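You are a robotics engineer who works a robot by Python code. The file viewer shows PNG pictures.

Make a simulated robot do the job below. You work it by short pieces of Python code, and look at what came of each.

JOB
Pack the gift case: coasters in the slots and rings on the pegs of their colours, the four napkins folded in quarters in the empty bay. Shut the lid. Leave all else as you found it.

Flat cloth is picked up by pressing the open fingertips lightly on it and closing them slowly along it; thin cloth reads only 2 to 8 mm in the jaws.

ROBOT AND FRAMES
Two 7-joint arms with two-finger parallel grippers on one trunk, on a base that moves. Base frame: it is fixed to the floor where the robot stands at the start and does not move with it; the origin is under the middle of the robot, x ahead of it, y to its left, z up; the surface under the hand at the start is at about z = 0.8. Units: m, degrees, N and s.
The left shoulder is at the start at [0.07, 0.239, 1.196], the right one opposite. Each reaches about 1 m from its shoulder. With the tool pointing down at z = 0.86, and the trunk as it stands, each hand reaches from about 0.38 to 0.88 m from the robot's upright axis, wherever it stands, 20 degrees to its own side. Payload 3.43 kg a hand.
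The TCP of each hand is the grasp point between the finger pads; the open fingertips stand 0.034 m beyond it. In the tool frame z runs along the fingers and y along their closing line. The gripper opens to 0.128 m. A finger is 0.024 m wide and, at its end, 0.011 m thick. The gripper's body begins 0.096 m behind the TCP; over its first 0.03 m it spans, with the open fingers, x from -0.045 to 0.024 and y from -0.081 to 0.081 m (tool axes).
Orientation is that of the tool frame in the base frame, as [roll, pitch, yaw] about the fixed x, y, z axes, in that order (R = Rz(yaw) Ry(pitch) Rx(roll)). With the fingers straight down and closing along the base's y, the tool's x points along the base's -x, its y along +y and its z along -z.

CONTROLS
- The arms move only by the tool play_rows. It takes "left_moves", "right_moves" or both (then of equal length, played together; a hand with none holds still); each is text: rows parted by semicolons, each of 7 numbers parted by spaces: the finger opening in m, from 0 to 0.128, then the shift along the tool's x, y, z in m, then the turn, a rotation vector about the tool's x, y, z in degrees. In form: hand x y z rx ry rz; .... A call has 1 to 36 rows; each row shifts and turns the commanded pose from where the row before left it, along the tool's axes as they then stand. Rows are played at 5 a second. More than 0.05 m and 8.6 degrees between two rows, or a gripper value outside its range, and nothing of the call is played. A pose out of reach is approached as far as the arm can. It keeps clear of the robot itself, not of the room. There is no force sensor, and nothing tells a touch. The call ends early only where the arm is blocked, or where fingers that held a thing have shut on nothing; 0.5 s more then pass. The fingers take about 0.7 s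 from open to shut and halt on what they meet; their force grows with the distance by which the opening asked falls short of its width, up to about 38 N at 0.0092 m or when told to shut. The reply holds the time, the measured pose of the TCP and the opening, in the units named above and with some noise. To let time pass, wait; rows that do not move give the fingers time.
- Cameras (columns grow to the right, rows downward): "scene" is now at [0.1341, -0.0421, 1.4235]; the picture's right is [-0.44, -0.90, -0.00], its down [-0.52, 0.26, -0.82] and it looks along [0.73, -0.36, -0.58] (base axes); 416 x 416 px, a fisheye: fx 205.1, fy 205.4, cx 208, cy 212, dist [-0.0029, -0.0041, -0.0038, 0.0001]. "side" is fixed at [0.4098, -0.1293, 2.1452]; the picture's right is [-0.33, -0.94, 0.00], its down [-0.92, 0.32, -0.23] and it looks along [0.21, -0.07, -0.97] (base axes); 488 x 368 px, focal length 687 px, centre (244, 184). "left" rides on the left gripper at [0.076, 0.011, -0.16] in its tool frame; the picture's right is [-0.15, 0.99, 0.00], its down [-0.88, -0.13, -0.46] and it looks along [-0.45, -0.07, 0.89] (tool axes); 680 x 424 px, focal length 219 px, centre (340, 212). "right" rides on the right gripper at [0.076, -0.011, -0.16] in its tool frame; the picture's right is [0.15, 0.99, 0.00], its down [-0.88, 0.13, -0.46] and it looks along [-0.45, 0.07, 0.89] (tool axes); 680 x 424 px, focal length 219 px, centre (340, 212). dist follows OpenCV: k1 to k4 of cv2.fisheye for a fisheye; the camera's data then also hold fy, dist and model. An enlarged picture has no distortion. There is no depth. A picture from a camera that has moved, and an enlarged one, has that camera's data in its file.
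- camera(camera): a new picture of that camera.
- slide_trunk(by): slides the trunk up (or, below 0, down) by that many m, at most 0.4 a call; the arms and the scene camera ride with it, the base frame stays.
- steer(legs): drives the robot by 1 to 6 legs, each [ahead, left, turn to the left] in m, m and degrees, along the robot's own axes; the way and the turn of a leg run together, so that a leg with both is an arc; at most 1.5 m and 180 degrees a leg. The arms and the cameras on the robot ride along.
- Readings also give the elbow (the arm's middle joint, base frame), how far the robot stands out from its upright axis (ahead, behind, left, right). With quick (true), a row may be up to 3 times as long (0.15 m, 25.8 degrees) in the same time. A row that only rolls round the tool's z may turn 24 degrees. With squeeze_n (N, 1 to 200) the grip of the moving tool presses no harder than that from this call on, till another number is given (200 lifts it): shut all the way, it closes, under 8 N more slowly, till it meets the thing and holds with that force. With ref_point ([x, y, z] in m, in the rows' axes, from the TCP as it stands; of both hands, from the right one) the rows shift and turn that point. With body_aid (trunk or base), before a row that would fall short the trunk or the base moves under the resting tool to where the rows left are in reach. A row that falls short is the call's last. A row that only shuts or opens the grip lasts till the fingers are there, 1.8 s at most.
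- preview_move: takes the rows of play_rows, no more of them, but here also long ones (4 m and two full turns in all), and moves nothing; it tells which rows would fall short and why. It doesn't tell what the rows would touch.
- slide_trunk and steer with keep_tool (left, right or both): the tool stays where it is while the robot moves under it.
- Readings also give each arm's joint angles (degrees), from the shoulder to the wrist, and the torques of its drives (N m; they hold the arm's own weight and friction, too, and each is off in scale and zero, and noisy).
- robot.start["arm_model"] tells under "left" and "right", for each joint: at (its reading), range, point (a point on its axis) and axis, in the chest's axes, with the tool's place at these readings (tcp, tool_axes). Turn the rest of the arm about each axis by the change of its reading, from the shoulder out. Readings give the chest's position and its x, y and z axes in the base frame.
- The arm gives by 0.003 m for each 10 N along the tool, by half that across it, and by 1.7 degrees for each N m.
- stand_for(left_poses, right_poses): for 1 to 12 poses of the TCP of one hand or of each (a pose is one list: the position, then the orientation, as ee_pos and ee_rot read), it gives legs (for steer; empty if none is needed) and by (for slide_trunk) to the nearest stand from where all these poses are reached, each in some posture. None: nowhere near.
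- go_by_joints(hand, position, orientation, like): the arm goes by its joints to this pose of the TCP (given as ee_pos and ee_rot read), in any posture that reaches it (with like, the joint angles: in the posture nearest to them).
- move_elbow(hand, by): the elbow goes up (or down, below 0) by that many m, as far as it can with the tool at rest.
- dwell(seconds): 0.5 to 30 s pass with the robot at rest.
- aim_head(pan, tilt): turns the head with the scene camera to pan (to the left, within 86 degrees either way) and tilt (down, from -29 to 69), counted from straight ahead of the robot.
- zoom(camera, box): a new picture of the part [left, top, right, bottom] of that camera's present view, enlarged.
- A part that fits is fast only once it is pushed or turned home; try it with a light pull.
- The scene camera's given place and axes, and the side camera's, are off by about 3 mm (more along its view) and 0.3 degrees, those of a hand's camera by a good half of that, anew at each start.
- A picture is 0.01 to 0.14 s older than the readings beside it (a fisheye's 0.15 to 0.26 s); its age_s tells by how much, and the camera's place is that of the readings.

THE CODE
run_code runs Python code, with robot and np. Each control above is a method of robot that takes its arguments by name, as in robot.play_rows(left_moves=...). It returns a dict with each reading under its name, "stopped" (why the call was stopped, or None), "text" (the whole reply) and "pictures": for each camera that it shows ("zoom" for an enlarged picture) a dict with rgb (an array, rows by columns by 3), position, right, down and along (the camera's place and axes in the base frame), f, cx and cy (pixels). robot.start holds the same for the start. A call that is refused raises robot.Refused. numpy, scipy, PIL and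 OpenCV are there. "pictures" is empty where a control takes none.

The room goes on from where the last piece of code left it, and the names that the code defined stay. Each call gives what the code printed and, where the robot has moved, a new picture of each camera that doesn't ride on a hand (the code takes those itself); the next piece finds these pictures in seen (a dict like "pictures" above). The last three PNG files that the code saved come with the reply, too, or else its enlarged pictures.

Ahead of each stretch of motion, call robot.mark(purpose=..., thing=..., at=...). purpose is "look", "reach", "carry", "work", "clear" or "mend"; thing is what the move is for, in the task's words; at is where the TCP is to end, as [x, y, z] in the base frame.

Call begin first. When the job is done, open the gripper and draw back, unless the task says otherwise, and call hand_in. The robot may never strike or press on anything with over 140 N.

Request:
begin()

```text
The code runs in /workdir/runs/start0.
t: 0.0
left_ee_pos: [0.6763, -0.0897, 1.1558]
left_ee_rot: [-180.0, 0.1, 179.9]
left_opening: 0.128
left_joint angles: [110.7, -3.6, -95.3, 54.2, -69.6, 96.5, -122.0]
left_joint torques: [32.59, 2.74, 4.6, -3.88, 0.21, 0.08, -0.18]
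left_elbow: [0.469, 0.18, 1.343]
right_ee_pos: [0.4198, -0.4617, 1.1581]
right_ee_rot: [-180.0, 0.0, -180.0]
right_opening: 0.128
right_joint angles: [-2.0, 121.1, 11.6, 118.2, 121.4, -82.8, 30.0]
right_joint torques: [9.07, 15.38, 9.05, -3.87, 0.12, 0.1, 0.0]
right_elbow: [0.11, -0.603, 1.422]
trunk travel left (down, up): [-0.676, 0.264]
robot x, y, heading: [-0.0019, 0.0032, 0.0]
stands out: [0.73, 0.3, 0.3, 0.69]
chest position: [0.0043, -0.0026, 1.1956]
chest axes: [[1.0, 0.0, -0.0036], [0.0, 1.0, 0.0022], [0.0036, -0.0022, 1.0]]
head pan, tilt: [-26.3, 34.9]
at 0 s; pictures: scene, side
```

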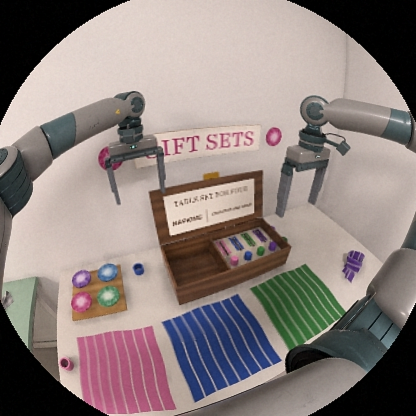

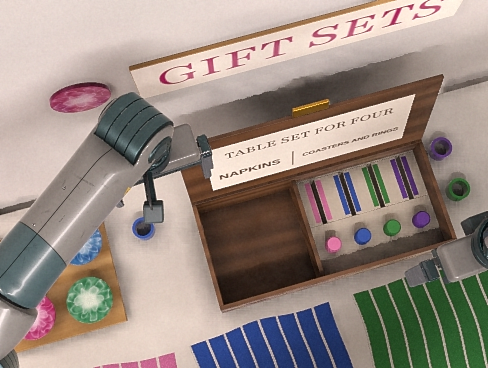

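```python
import numpy as np, cv2, json
from PIL import Image
print(robot.start.keys())
print({k:(v if k!='pictures' else None) for k,v in robot.start.items() if k not in('text',)})
for k,p in robot.start['pictures'].items():
    print(k,{a:b for a,b in p.items() if a!='rgb'})
def save(p,name,scale=1):
    im=Image.fromarray(p['rgb'] if isinstance(p,dict) else p)
    if scale!=1: im=im.resize((int(im.width*scale),int(im.height*scale)),Image.LANCZOS)
    im.save(name)
r=robot.camera(camera='left'); save(r['pictures']['left'],'l.png',1.5)
r2=robot.camera(camera='right'); save(r2['pictures']['right'],'r.png',1.5)
save(robot.start['pictures']['scene'],'s.png',2.5)
```

```text
dict_keys(['stopped', 'text', 't', 'left_ee_pos', 'left_ee_rot', 'left_opening', 'left_joint angles', 'left_joint torques', 'left_elbow', 'right_ee_pos', 'right_ee_rot', 'right_opening', 'right_joint angles', 'right_joint torques', 'right_elbow', 'trunk travel left (down, up)', 'robot x, y, heading', 'stands out', 'chest position', 'chest axes', 'head pan, tilt', 'pictures', 'arm_model'])
{'stopped': None, 't': 0.0, 'left_ee_pos': [0.6763, -0.0897, 1.1558], 'left_ee_rot': [-180.0, 0.1, 179.9], 'left_opening': 0.128, 'left_joint angles': [110.7, -3.6, -95.3, 54.2, -69.6, 96.5, -122.0], 'left_joint torques': [32.59, 2.74, 4.6, -3.88, 0.21, 0.08, -0.18], 'left_elbow': [0.469, 0.18, 1.343], 'right_ee_pos': [0.4198, -0.4617, 1.1581], 'right_ee_rot': [-180.0, 0.0, -180.0], 'right_opening': 0.128, 'right_joint angles': [-2.0, 121.1, 11.6, 118.2, 121.4, -82.8, 30.0], 'right_joint torques': [9.07, 15.38, 9.05, -3.87, 0.12, 0.1, 0.0], 'right_elbow': [0.11, -0.603, 1.422], 'trunk travel left (down, up)': [-0.676, 0.264], 'robot x, y, heading': [-0.0019, 0.0032, 0.0], 'stands out': [0.73, 0.3, 0.3, 0.69], 'chest position':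 [0.0043, -0.0026, 1.1956], 'chest axes': [[1.0, 0.0, -0.0036], [0.0, 1.0, 0.0022], [0.0036, -0.0022, 1.0]], 'head pan, tilt': [-26.3, 34.9], 'pictures': None, 'arm_model': {'left': {'at': [110.68, -3.62, -95.25, 54.21, -69.57, 96.54, -121.99], 'range': [[-66.0, 170.0], [-23.0, 147.0], [-147.0, 147.0], [2.0, 144.0], [-164.0, 164.0], [-115.0, 115.0], [-172.0, 172.0]], 'point': [[0.0657, 0.1659, 0.0002], [0.0657, 0.2421, 0.0001], [0.1855, 0.234, 0.0458], [0.4643, 0.1829, 0.1491], [0.5459, 0.1094, 0.1737], [0.6659, -0.0835, 0.2017], [0.6663, -0.0838, 0.1467]], 'axis': [[0.0, -1.0, 0.0022], [-0.3565, 0.002, 0.9343], [-0.9324, 0.0625, -0.3559], [0.3604, 0.0894, -0.9285], [-0.524, 0.8429, -0.1223], [0.8489, 0.5285, 0.0045], [-0.0083, 0.0048, 1.0]], 'slides': [False, False, False, False, False, False, False], 'tcp': [0.6678, -0.0847, -0.0343], 'tool_axes': [[-1.0, 0.0015, -0.0084], [0.0015, 1.0, -0.0048], [0.0083, -0.0048, -1.0]]}, 'right': {'at': [-2.03, 121.09, 11.58, 118.24, 121.41, -82.82, 30.02], 'range': [[-66.0, 170.0], [-23.0, 147.0], [-147.0, 147.0], [2.0, 144.0], [-164.0, 164.0], [-115.0, 115.0], [-172.0, 172.0]], 'point': [[0.0657, -0.1607, 0.001], [0.0657, -0.2368, 0.0011], [0.0678, -0.3467, 0.0677], [0.1049, -0.5998, 0.2276], [0.2132, -0.5694, 0.2316], [0.4099, -0.4558, 0.2038], [0.4103, -0.456, 0.1488]], 'axis': [[0.0, -1.0, 0.0022], [-0.9995, 0.0001, 0.0319], [0.0165, -0.8553, 0.518], [-0.1739, 0.5077, 0.8438], [0.8597, 0.4962, -0.1214], [0.5006, -0.8657, 0.0064], [0.0064, -0.0037, -1.0]], 'slides': [False, False, False, False, False, False, False], 'tcp': [0.4114, -0.4567, -0.0322], 'tool_axes': [[-1.0, -0.0004, -0.0064], [-0.0004, 1.0, -0.0037], [0.0064, -0.0037, -1.0]]}}}
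scene {'position': array([ 0.1341, -0.0421,  1.4235]), 'right': array([-4.429e-01, -8.966e-01, -4.000e-04]), 'down': array([-0.5158,  0.2551, -0.8178]), 'along': array([ 0.7334, -0.362 , -0.5754]), 'f': 205.1, 'cx': 208.0, 'cy': 212.0, 'fy': 205.4, 'dist': array([-0.0029, -0.0041, -0.0038,  0.0001]), 'model': 'fisheye', 'age_s': 0.21}
right {'position': array([ 0.3433, -0.4734,  1.3175]), 'right': array([-0.1461,  0.9893,  0.001 ]), 'down': array([0.8808, 0.1296, 0.4555]), 'along': array([ 0.4504,  0.0674, -0.8903]), 'f': 219.3, 'cx': 340.0, 'cy': 212.0, 'age_s': 0.088}
left {'position': array([ 0.6   , -0.0779,  1.3156]), 'right': array([1.488e-01, 9.889e-01, 1.000e-04]), 'down': array([ 0.8795, -0.1324,  0.457 ]), 'along': array([ 0.4519, -0.0679, -0.8895]), 'f': 219.3, 'cx': 340.0, 'cy': 212.0, 'age_s': 0.114}
side {'position': array([ 0.4098, -0.1293,  2.1452]), 'right': array([-0.3282, -0.9446,  0.    ]), 'down': array([-0.9199,  0.3196, -0.227 ]), 'along': array([ 0.2145, -0.0745, -0.9739]), 'f': 686.7, 'cx': 244.0, 'cy': 184.0, 'age_s': 0.106}
at 0 s; pictures: l.png, r.png, s.png
```

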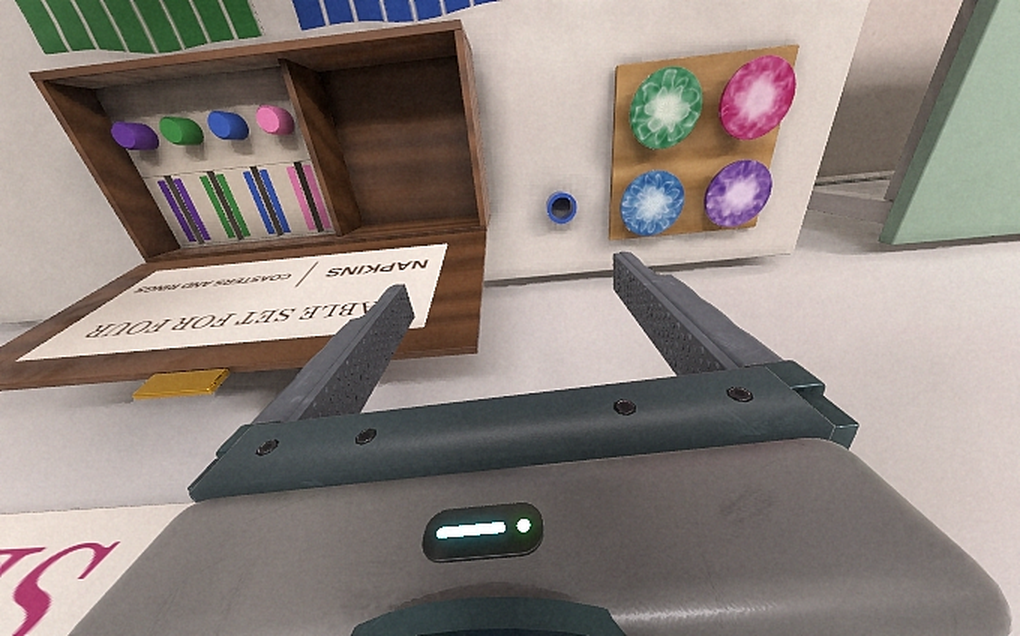

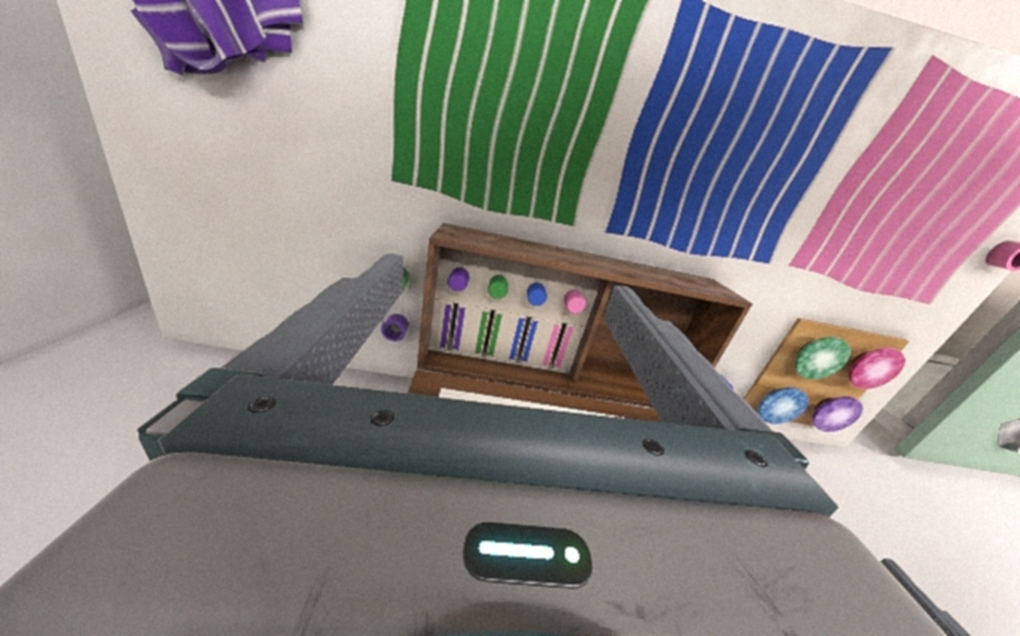

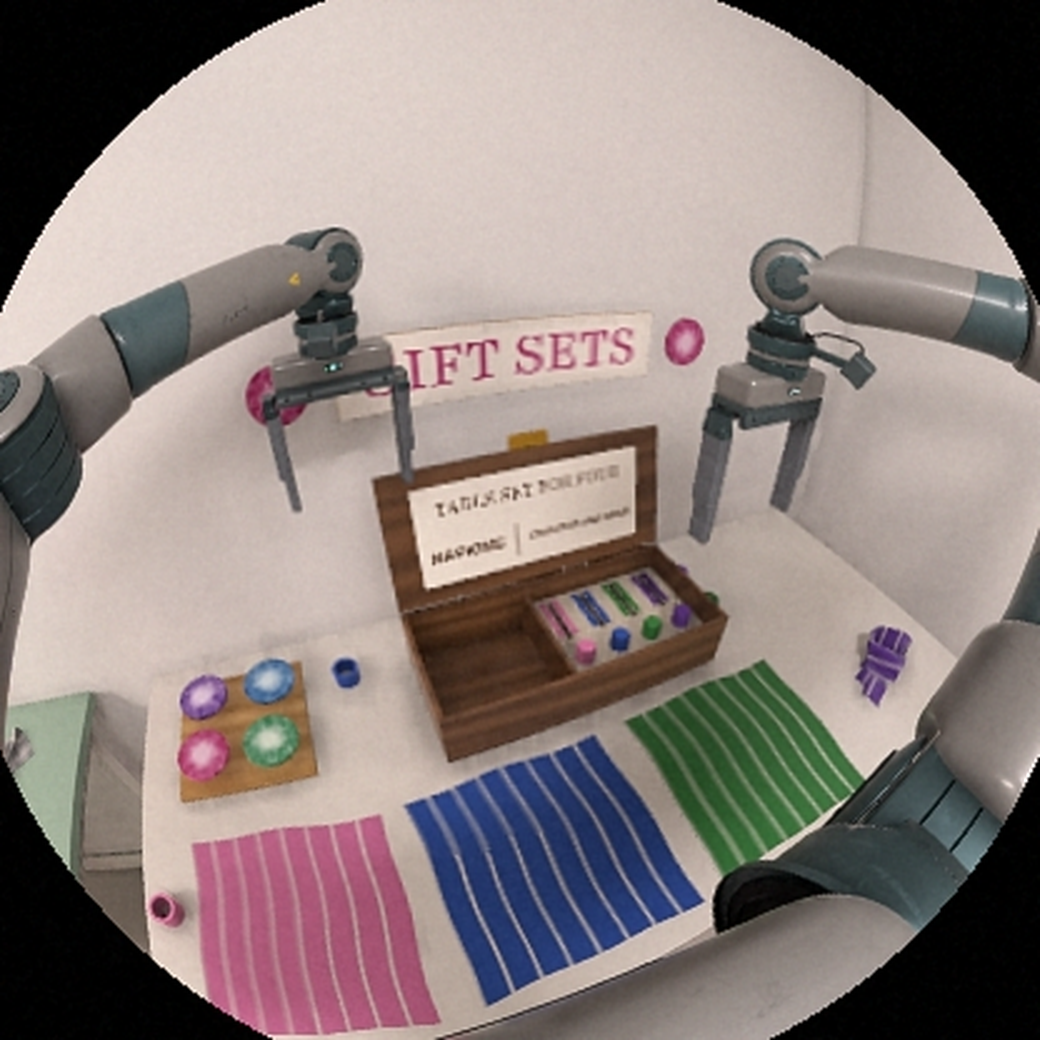

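```python
from scipy.spatial.transform import Rotation as Rot
def camR(p):
    R=np.array([p['right'],p['down'],p['along']],float)
    u,_,vt=np.linalg.svd(R); return u@vt
def proj(p,X):
    X=np.asarray(X,float); Y=(X-np.asarray(p['position']))@camR(p).T
    if p.get('model')=='fisheye':
        r=np.hypot(Y[...,0],Y[...,1]); th=np.arctan2(r,Y[...,2]); k=p['dist']
        td=th*(1+k[0]*th**2+k[1]*th**4+k[2]*th**6+k[3]*th**8)
        s=td/np.maximum(r,1e-9)
        return np.stack([p['cx']+p['f']*Y[...,0]*s,p['cy']+p['fy']*Y[...,1]*s],-1)
    z=np.where(Y[...,2]>1e-3,Y[...,2],np.nan)
    return np.stack([p['cx']+p['f']*Y[...,0]/z,p['cy']+p.get('fy',p['f'])*Y[...,1]/z],-1)
def ray(p,u,v):
    x=(u-p['cx'])/p['f']; y=(v-p['cy'])/p.get('fy',p['f'])
    if p.get('model')=='fisheye':
        td=np.hypot(x,y); k=p['dist']; th=td
        for _ in range(20): th=td/(1+k[0]*th**2+k[1]*th**4+k[2]*th**6+k[3]*th**8)
        d=np.array([x/max(td,1e-9)*np.sin(th),y/max(td,1e-9)*np.sin(th),np.cos(th)])
    else: d=np.array([x,y,1.0])
    d=camR(p).T@d; return d/np.linalg.norm(d)
def hit(p,u,v,z):
    d=ray(p,u,v); o=np.asarray(p['position']); return o+d*(z-o[2])/d[2]
def tri(obs):
    A=np.zeros((3,3)); b=np.zeros(3)
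    for p,u,v in obs:
        d=ray(p,u,v); M=np.eye(3)-np.outer(d,d); A+=M; b+=M@np.asarray(p['position'])
    X=np.linalg.solve(A,b)
    res=[np.linalg.norm(np.cross(X-np.asarray(p['position']),ray(p,u,v))) for p,u,v in obs]
    return X,np.round(res,4)
def ortho(p,z,xr,yr,res=0.001,grid=0.05):
    xs=np.arange(xr[1],xr[0],-res); ys=np.arange(yr[1],yr[0],-res)
    X,Y=np.meshgrid(xs,ys,indexing='ij'); P=np.stack([X,Y,np.full_like(X,z)],-1)
    uv=np.nan_to_num(proj(p,P),nan=-10).astype(np.float32)
    im=cv2.remap(np.ascontiguousarray(p['rgb']),uv[...,0]-0.5,uv[...,1]-0.5,cv2.INTER_CUBIC)
    if grid:
        im=im.copy(); ov=im.copy()
        for x in np.arange(np.ceil(xr[0]/grid)*grid,xr[1],grid):
            i=int(round((xr[1]-x)/res)); cv2.line(ov,(0,i),(im.shape[1],i),(255,255,0),1)
        for y in np.arange(np.ceil(yr[0]/grid)*grid,yr[1],grid):
            j=int(round((yr[1]-y)/res)); cv2.line(ov,(j,0),(j,im.shape[0]),(255,255,0),1)
        im=cv2.addWeighted(ov,0.35,im,0.65,0)
        for x in np.arange(np.ceil(xr[0]/grid)*grid,xr[1],grid):
            i=int(round((xr[1]-x)/res)); cv2.putText(im,'%.2f'%x,(2,i-2),0,0.38,(255,0,0),1,cv2.LINE_AA)
        for y in np.arange(np.ceil(yr[0]/grid)*grid,yr[1],grid):
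            j=int(round((yr[1]-y)/res)); cv2.putText(im,'%.2f'%y,(j+2,11),0,0.38,(255,0,0),1,cv2.LINE_AA)
    return im
S0=robot.start['pictures']
L0=r['pictures']['left']; R0=r2['pictures']['right']
save(ortho(S0['scene'],0.8,(0.1,0.95),(-1.05,0.45),0.00125),'o1.png')
save(ortho(R0,0.8,(0.1,0.95),(-1.05,0.45),0.00125),'o2.png')
save(ortho(S0['side'],0.8,(0.1,0.95),(-1.05,0.45),0.00125),'o3.png')
```

```text
at 0 s; pictures: o1.png, o2.png, o3.png
```

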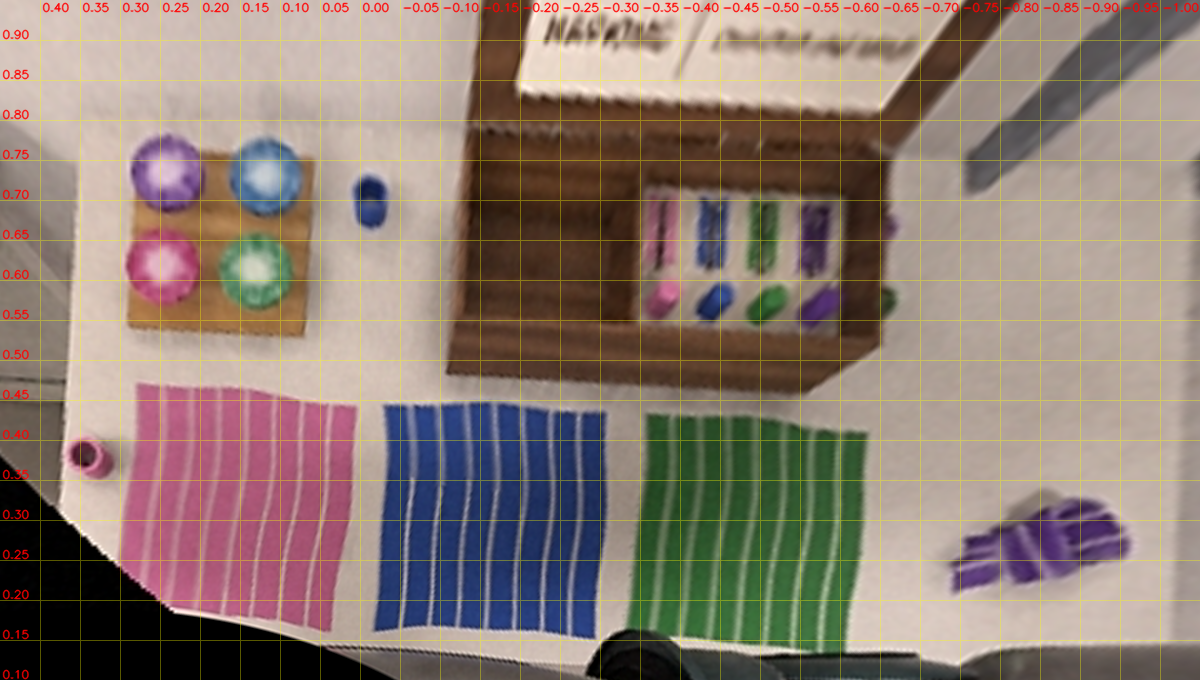

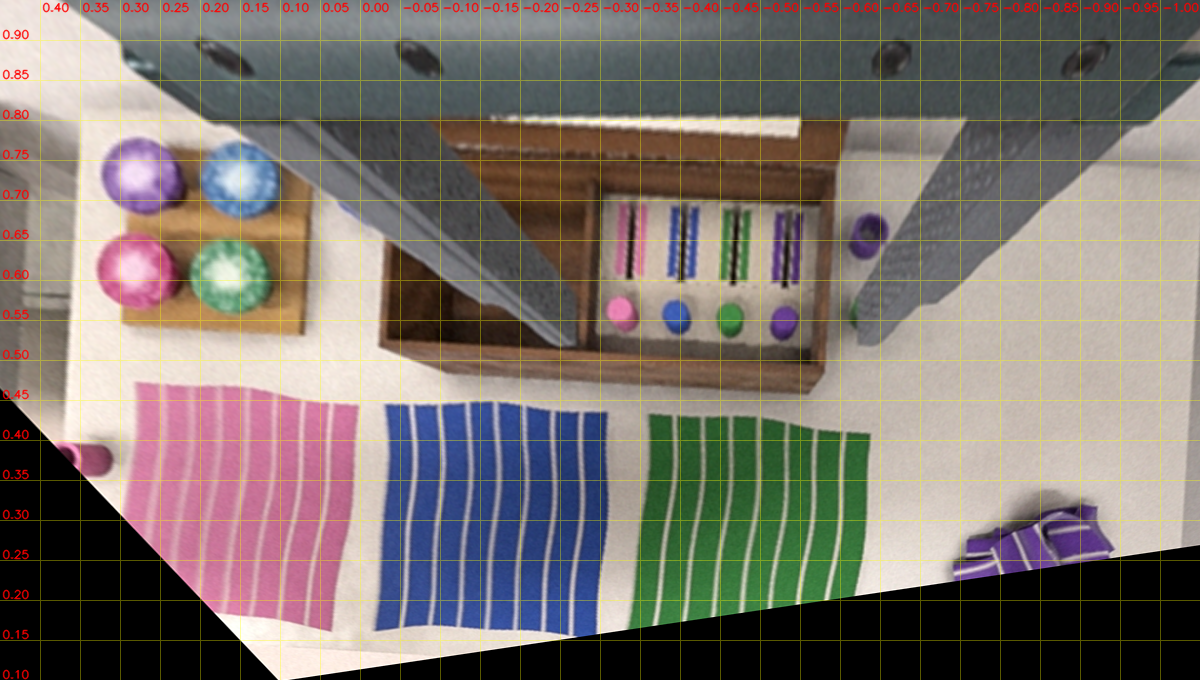

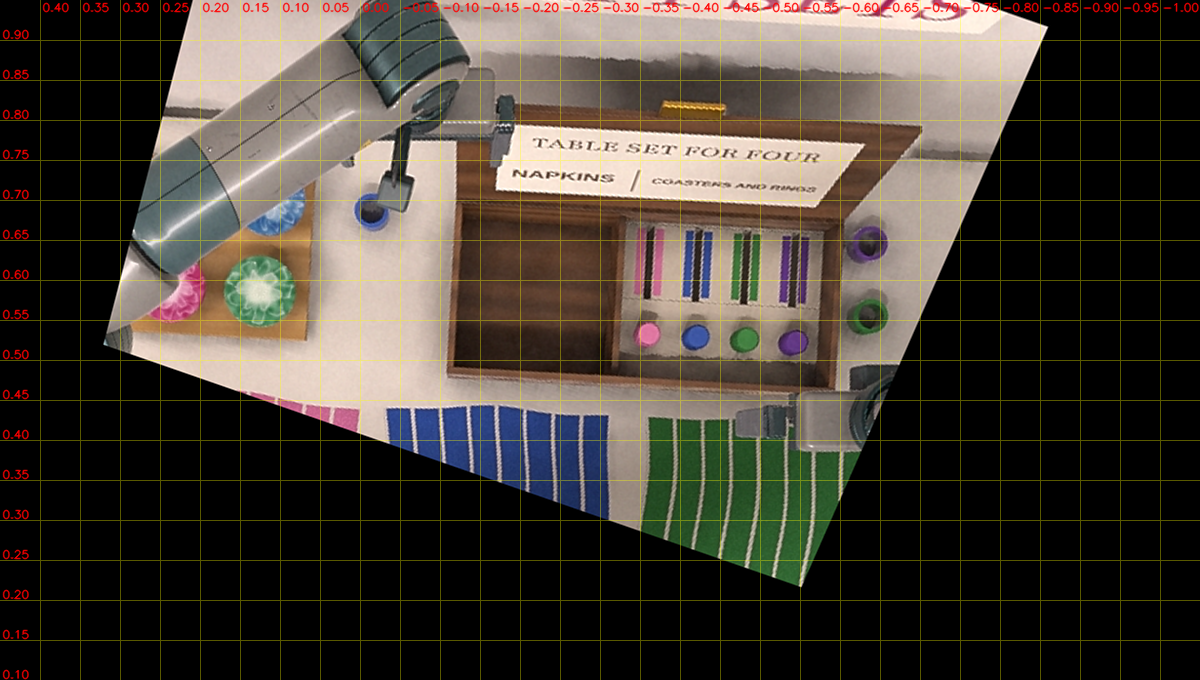

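```python
def zoom(cam,box,name=None):
    z=robot.zoom(camera=cam,box=[int(b) for b in box])['pictures']['zoom']
    if name: save(z,name)
    return z
zs_co=zoom('scene',(55,245,165,335),'z1.png')
zl_co=zoom('left',(390,15,550,175),'z2.png')
zr_co=zoom('right',(480,195,620,305),'z3.png')
for z in (zs_co,zl_co,zr_co): print(z['rgb'].shape,{a:b for a,b in z.items() if a!='rgb'})
```

```text
(416, 416, 3) {'position': array([ 0.1341, -0.0421,  1.4235]), 'right': array([-4.429e-01, -8.966e-01, -4.000e-04]), 'down': array([-0.5158,  0.2551, -0.8178]), 'along': array([ 0.7334, -0.362 , -0.5754]), 'f': 455.8, 'cx': 513.6, 'cy': -36.0, 'age_s': 0.21}
(424, 680, 3) {'position': array([ 0.6   , -0.0779,  1.3156]), 'right': array([1.488e-01, 9.889e-01, 1.000e-04]), 'down': array([ 0.8795, -0.1324,  0.457 ]), 'along': array([ 0.4519, -0.0679, -0.8895]), 'f': 581.1, 'cx': -4.5, 'cy': 522.1, 'age_s': 0.114}
(424, 680, 3) {'position': array([ 0.3433, -0.4734,  1.3175]), 'right': array([-0.1461,  0.9893,  0.001 ]), 'down': array([0.8808, 0.1296, 0.4555]), 'along': array([ 0.4504,  0.0674, -0.8903]), 'f': 845.2, 'cx': -469.5, 'cy': 65.5, 'age_s': 0.088}
at 0 s; pictures: z1.png, z2.png, z3.png
```

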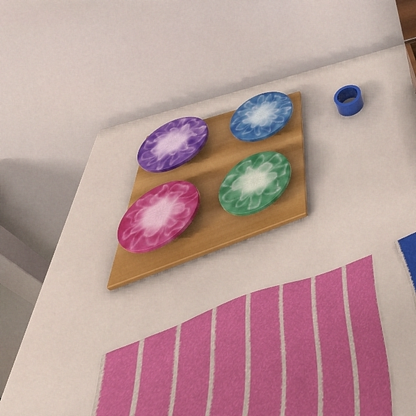

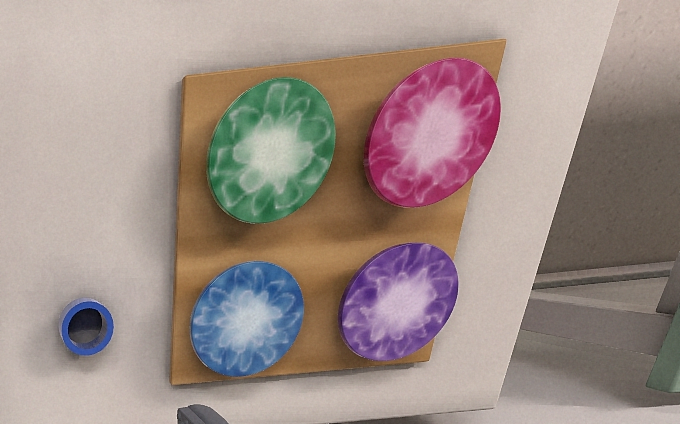

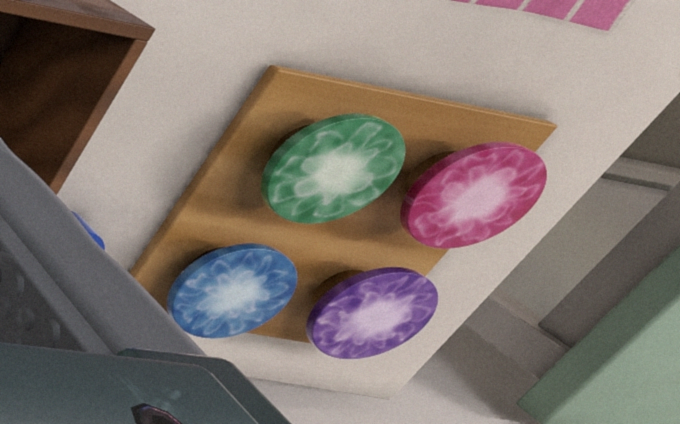

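```python
zd_in=zoom('side',(285,140,455,285),'z1.png')
zl_in=zoom('left',(15,15,255,185),'z2.png')
zr_in=zoom('right',(265,140,425,270),'z3.png')
zs_in=zoom('scene',(200,205,300,305))
for n,z in (('z1.png',zd_in),('z2.png',zl_in),('z3.png',zr_in)): save(z,n,2)
```

```text
at 0 s; pictures: z1.png, z2.png, z3.png
```

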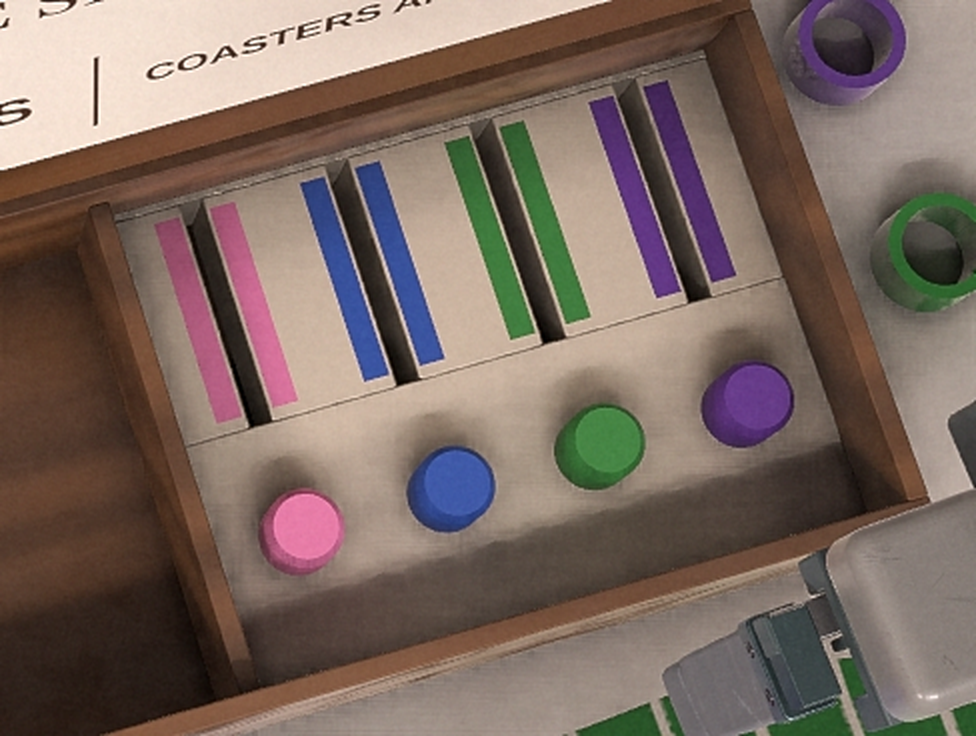

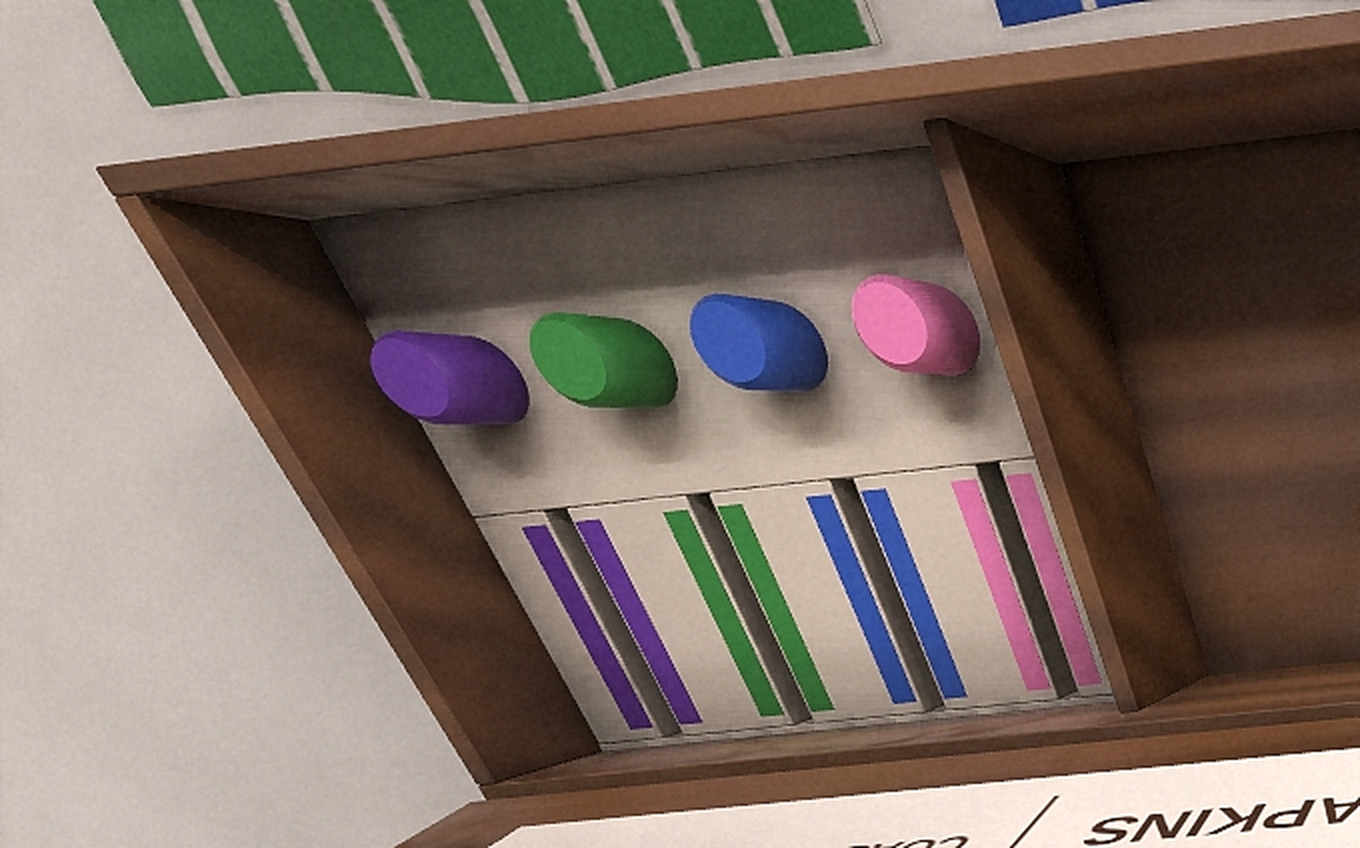

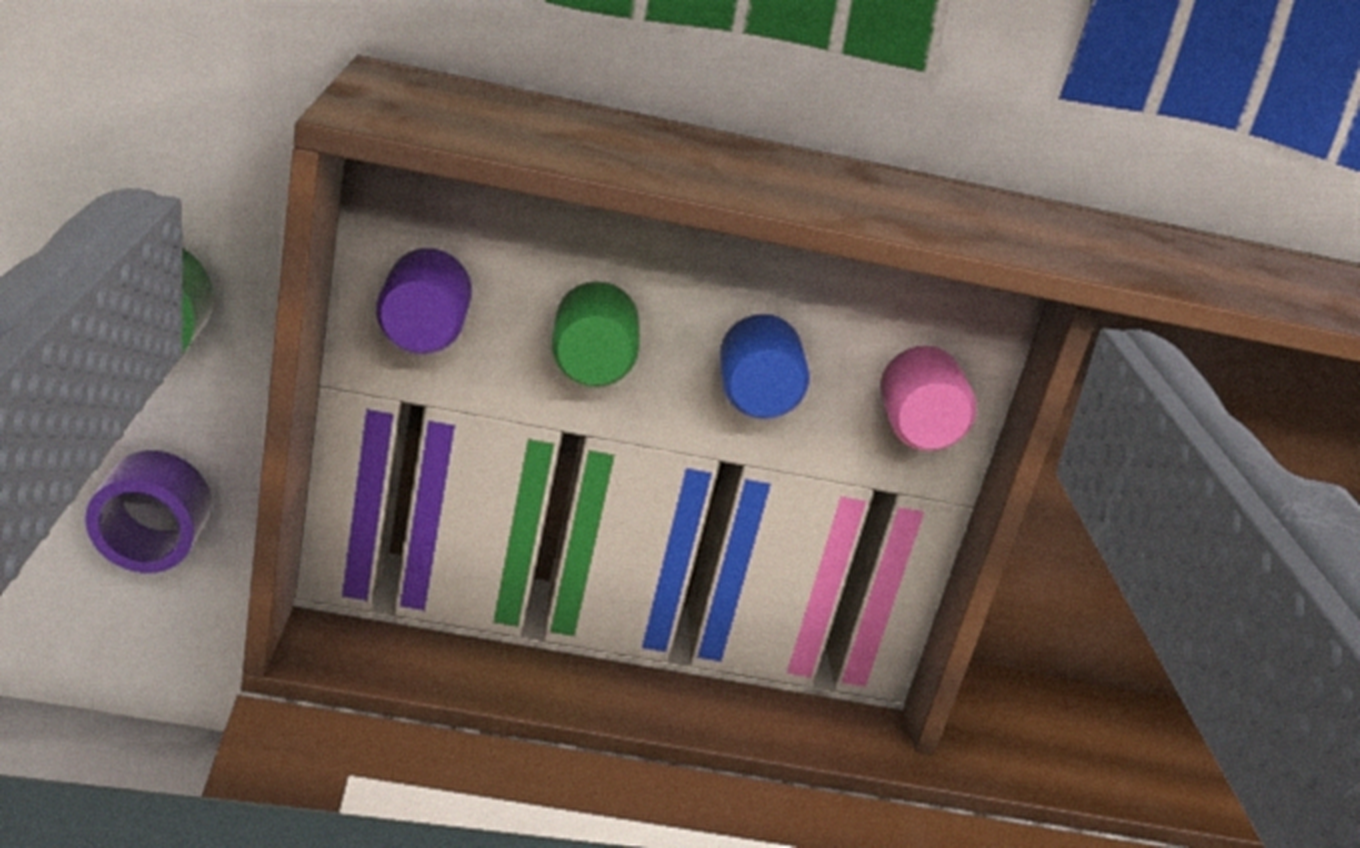

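```python
def T(name,*obs,s=2):
    X,res=tri([(p,u/s,v/s) for p,u,v in obs]); print(name,np.round(X,4),res); return X
peg={}
peg['pink']=T('peg pink',(zd_in,305,524),(zl_in,890,322),(zr_in,931,412))
peg['blue']=T('peg blue',(zd_in,456,483),(zl_in,728,342),(zr_in,766,381))
peg['green']=T('peg green',(zd_in,606,440),(zl_in,568,357),(zr_in,595,348))
peg['purple']=T('peg purple',(zd_in,756,398),(zl_in,409,376),(zr_in,421,316))
T('slot pink near',(zd_in,260,425),(zl_in,987,463),(zr_in,885,492))
T('slot blue near',(zd_in,410,384),(zl_in,842,478),(zr_in,731,463))
T('slot green near',(zd_in,555,341),(zl_in,697,494),(zr_in,574,434))
T('slot purple near',(zd_in,699,300),(zl_in,555,509),(zr_in,413,404))
T('stripe purple far outer',(zd_in,666,81),(zl_in,630,729),(zr_in,343,597))
T('stripe pink far outer',(zd_in,155,224),(zl_in,1100,685),(zr_in,866,686))
T('stripe pink near outer',(zd_in,218,424),(zl_in,1031,474),(zr_in,922,511))
T('stripe purple near outer',(zd_in,736,274),(zl_in,523,528),(zr_in,367,409))
T('box front right top corner',(zd_in,930,500),(zl_in,97,166),(zr_in,296,124))
T('box back right top',(zd_in,752,10),(zl_in,484,800),(zr_in,243,690))
T('divider top back',(zd_in,100,204),(zl_in,1128,710),(zr_in,928,750))
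T('divider top front',(zd_in,245,691),(zl_in,936,120),(zr_in,1089,313))
print()
co={}
co['green']=T('green',(zs_co,255,183),(zl_co,272,150),(zr_co,335,171),s=1)
co['pink']=T('pink',(zs_co,158,215),(zl_co,435,132),(zr_co,477,198),s=1)
co['blue']=T('blue',(zs_co,261,116),(zl_co,248,319),(zr_co,234,292),s=1)
co['purple']=T('purple',(zs_co,172,143),(zl_co,400,302),(zr_co,374,316),s=1)
T('board nr',(zs_co,306,213),(zl_co,186,76),(zr_co,273,68),s=1)
T('board nl',(zs_co,108,288),(zl_co,506,40),(zr_co,556,126),s=1)
T('board fr',(zs_co,299,92),(zl_co,172,384),s=1)
T('blue ring',(zs_co,348,94),(zl_co,87,329),s=1)
```

```text
peg pink [ 0.5288 -0.3476  0.8774] [0.0015 0.0003 0.0015]
peg blue [ 0.5254 -0.4053  0.8781] [0.0022 0.0009 0.0015]
peg green [ 0.5218 -0.4632  0.878 ] [0.0018 0.0005 0.0017]
peg purple [ 0.5186 -0.521   0.8788] [0.0022 0.0009 0.0016]
slot pink near [ 0.5731 -0.3494  0.8517] [0.0028 0.001  0.0023]
slot blue near [ 0.5695 -0.4078  0.8513] [0.003  0.0014 0.0024]
slot green near [ 0.5665 -0.4659  0.8515] [0.0026 0.0011 0.002 ]
slot purple near [ 0.5632 -0.5239  0.8511] [0.0026 0.001  0.0021]
stripe purple far outer [ 0.6469 -0.544   0.8533] [0.0026 0.0013 0.0022]
stripe pink far outer [ 0.6585 -0.3384  0.8539] [0.0028 0.0015 0.0016]
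stripe pink near outer [ 0.5789 -0.3343  0.8519] [0.003  0.0013 0.0021]
stripe purple near outer [ 0.5677 -0.5404  0.8514] [0.0023 0.001  0.0018]
box front right top corner [ 0.4581 -0.5597  0.8973] [0.0016 0.0018 0.0006]
box back right top [ 0.6565 -0.5687  0.9024] [0.0062 0.0039 0.0037]
divider top back [ 0.6665 -0.3167  0.8803] [0.002  0.0013 0.0011]
divider top front [ 0.4812 -0.3052  0.882 ] [0.004  0.0018 0.0055]

green [0.5848 0.1213 0.8339] [0.0018 0.0014 0.0029]
pink [0.5911 0.2313 0.8354] [0.0013 0.0016 0.0026]
blue [0.6975 0.1104 0.8328] [0.0013 0.0013 0.0022]
purple [0.7027 0.2268 0.834 ] [0.0014 0.0019 0.0028]
board nr [0.5297 0.0695 0.8043] [0.0009 0.0016 0.0018]
board nl [0.5417 0.2875 0.8065] [0.0014 0.0007 0.002 ]
board fr [0.7482 0.0586 0.803 ] [0.0009 0.0009]
blue ring [ 0.6861 -0.0155  0.826 ] [0.0004 0.0004]
at 0 s; pictures: none, as the robot has not moved
```

```python
zd_r=zoom('side',(400,130,482,235),'z1.png')
zr_c2=zoom('right',(500,215,613,292),'z2.png')
zs_nap=zoom('scene',(330,240,380,290),'z3.png')
for n,z in (('z1.png',zd_r),('z2.png',zr_c2),('z3.png',zs_nap)): save(z,n,2); print(z['f'])
```

```text
2406.7
1207.4
780.6
at 0 s; pictures: z1.png, z2.png, z3.png
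```

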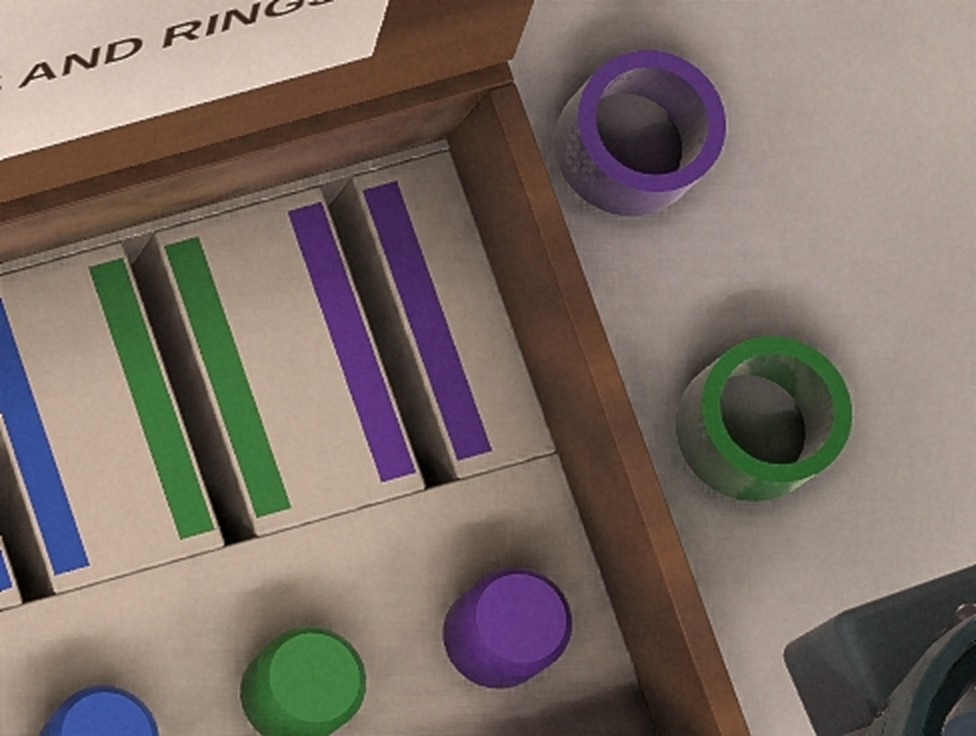

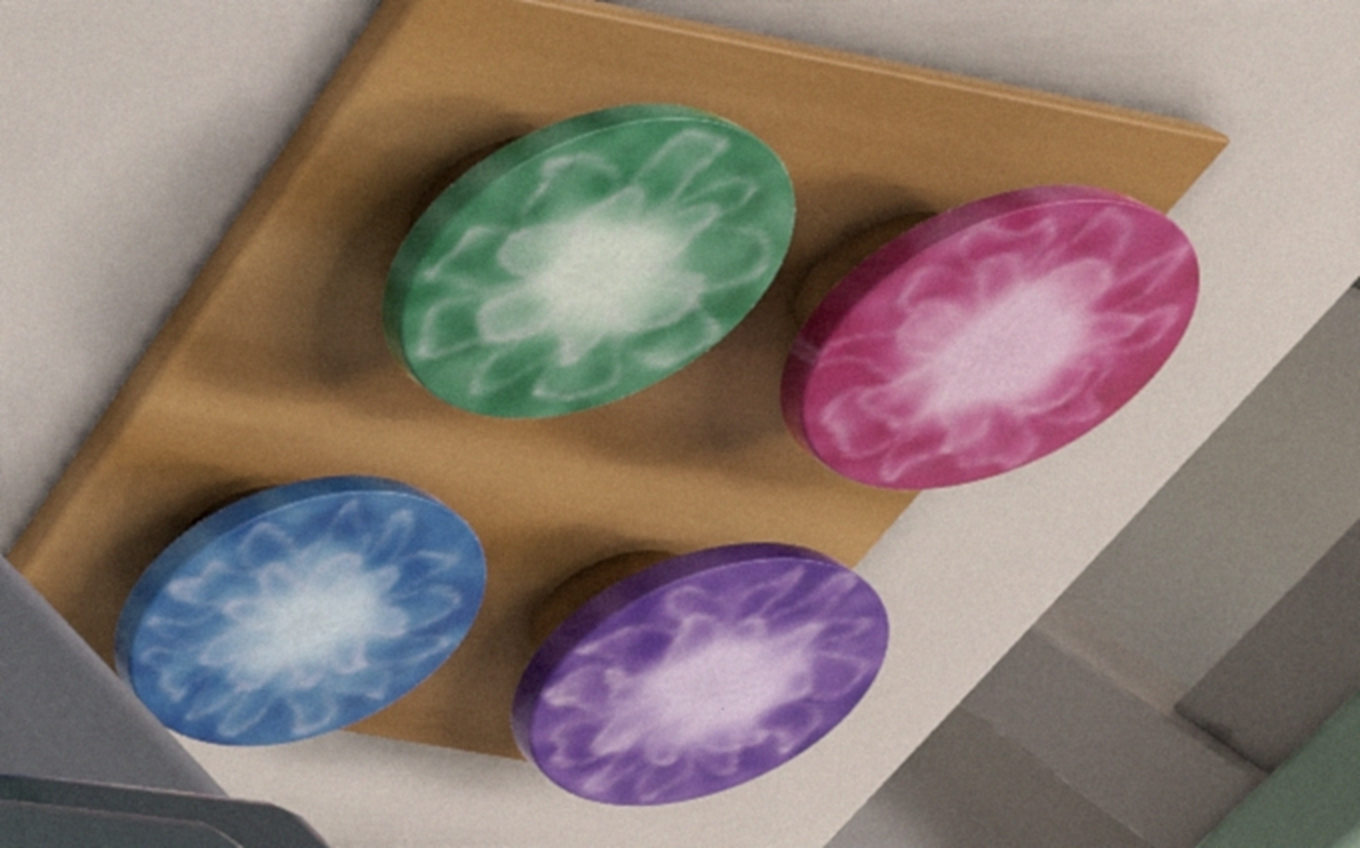

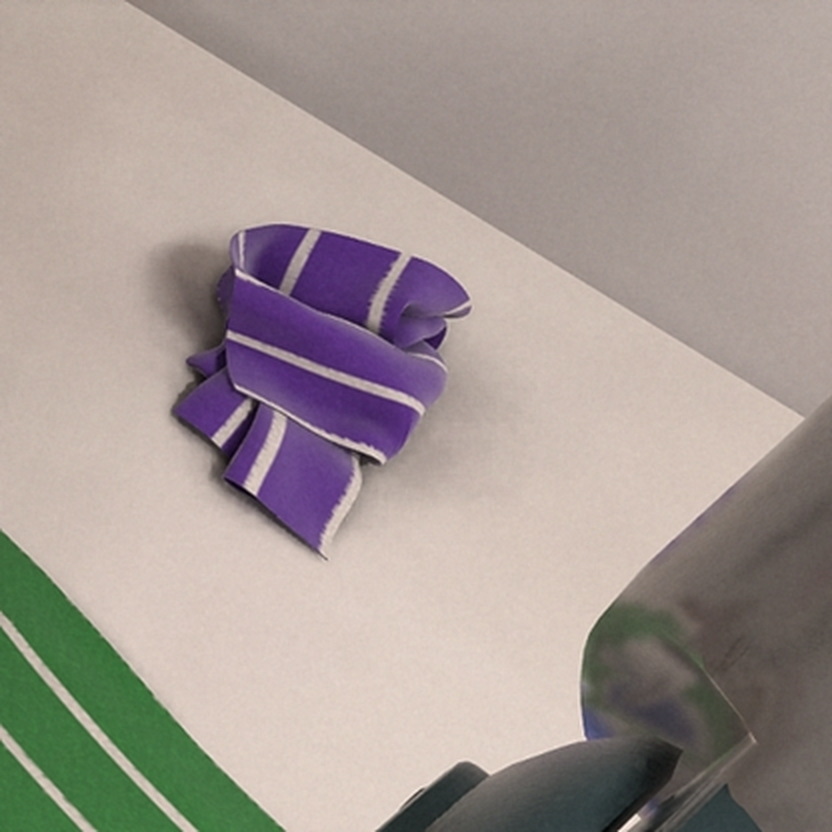

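```python
zs_case=zoom('scene',(140,160,300,320),'z1.png')
zd_case=zoom('side',(160,60,470,320),'z2.png')
zs_g=zoom('scene',(262,90,362,225),'z3.png')
for n,z in (('z1.png',zs_case),('z2.png',zd_case),('z3.png',zs_g)): save(z,n,2.5); print(z['f'])
```

```text
451.0
971.9
425.5
at 0 s; pictures: z1.png, z2.png, z3.png
```

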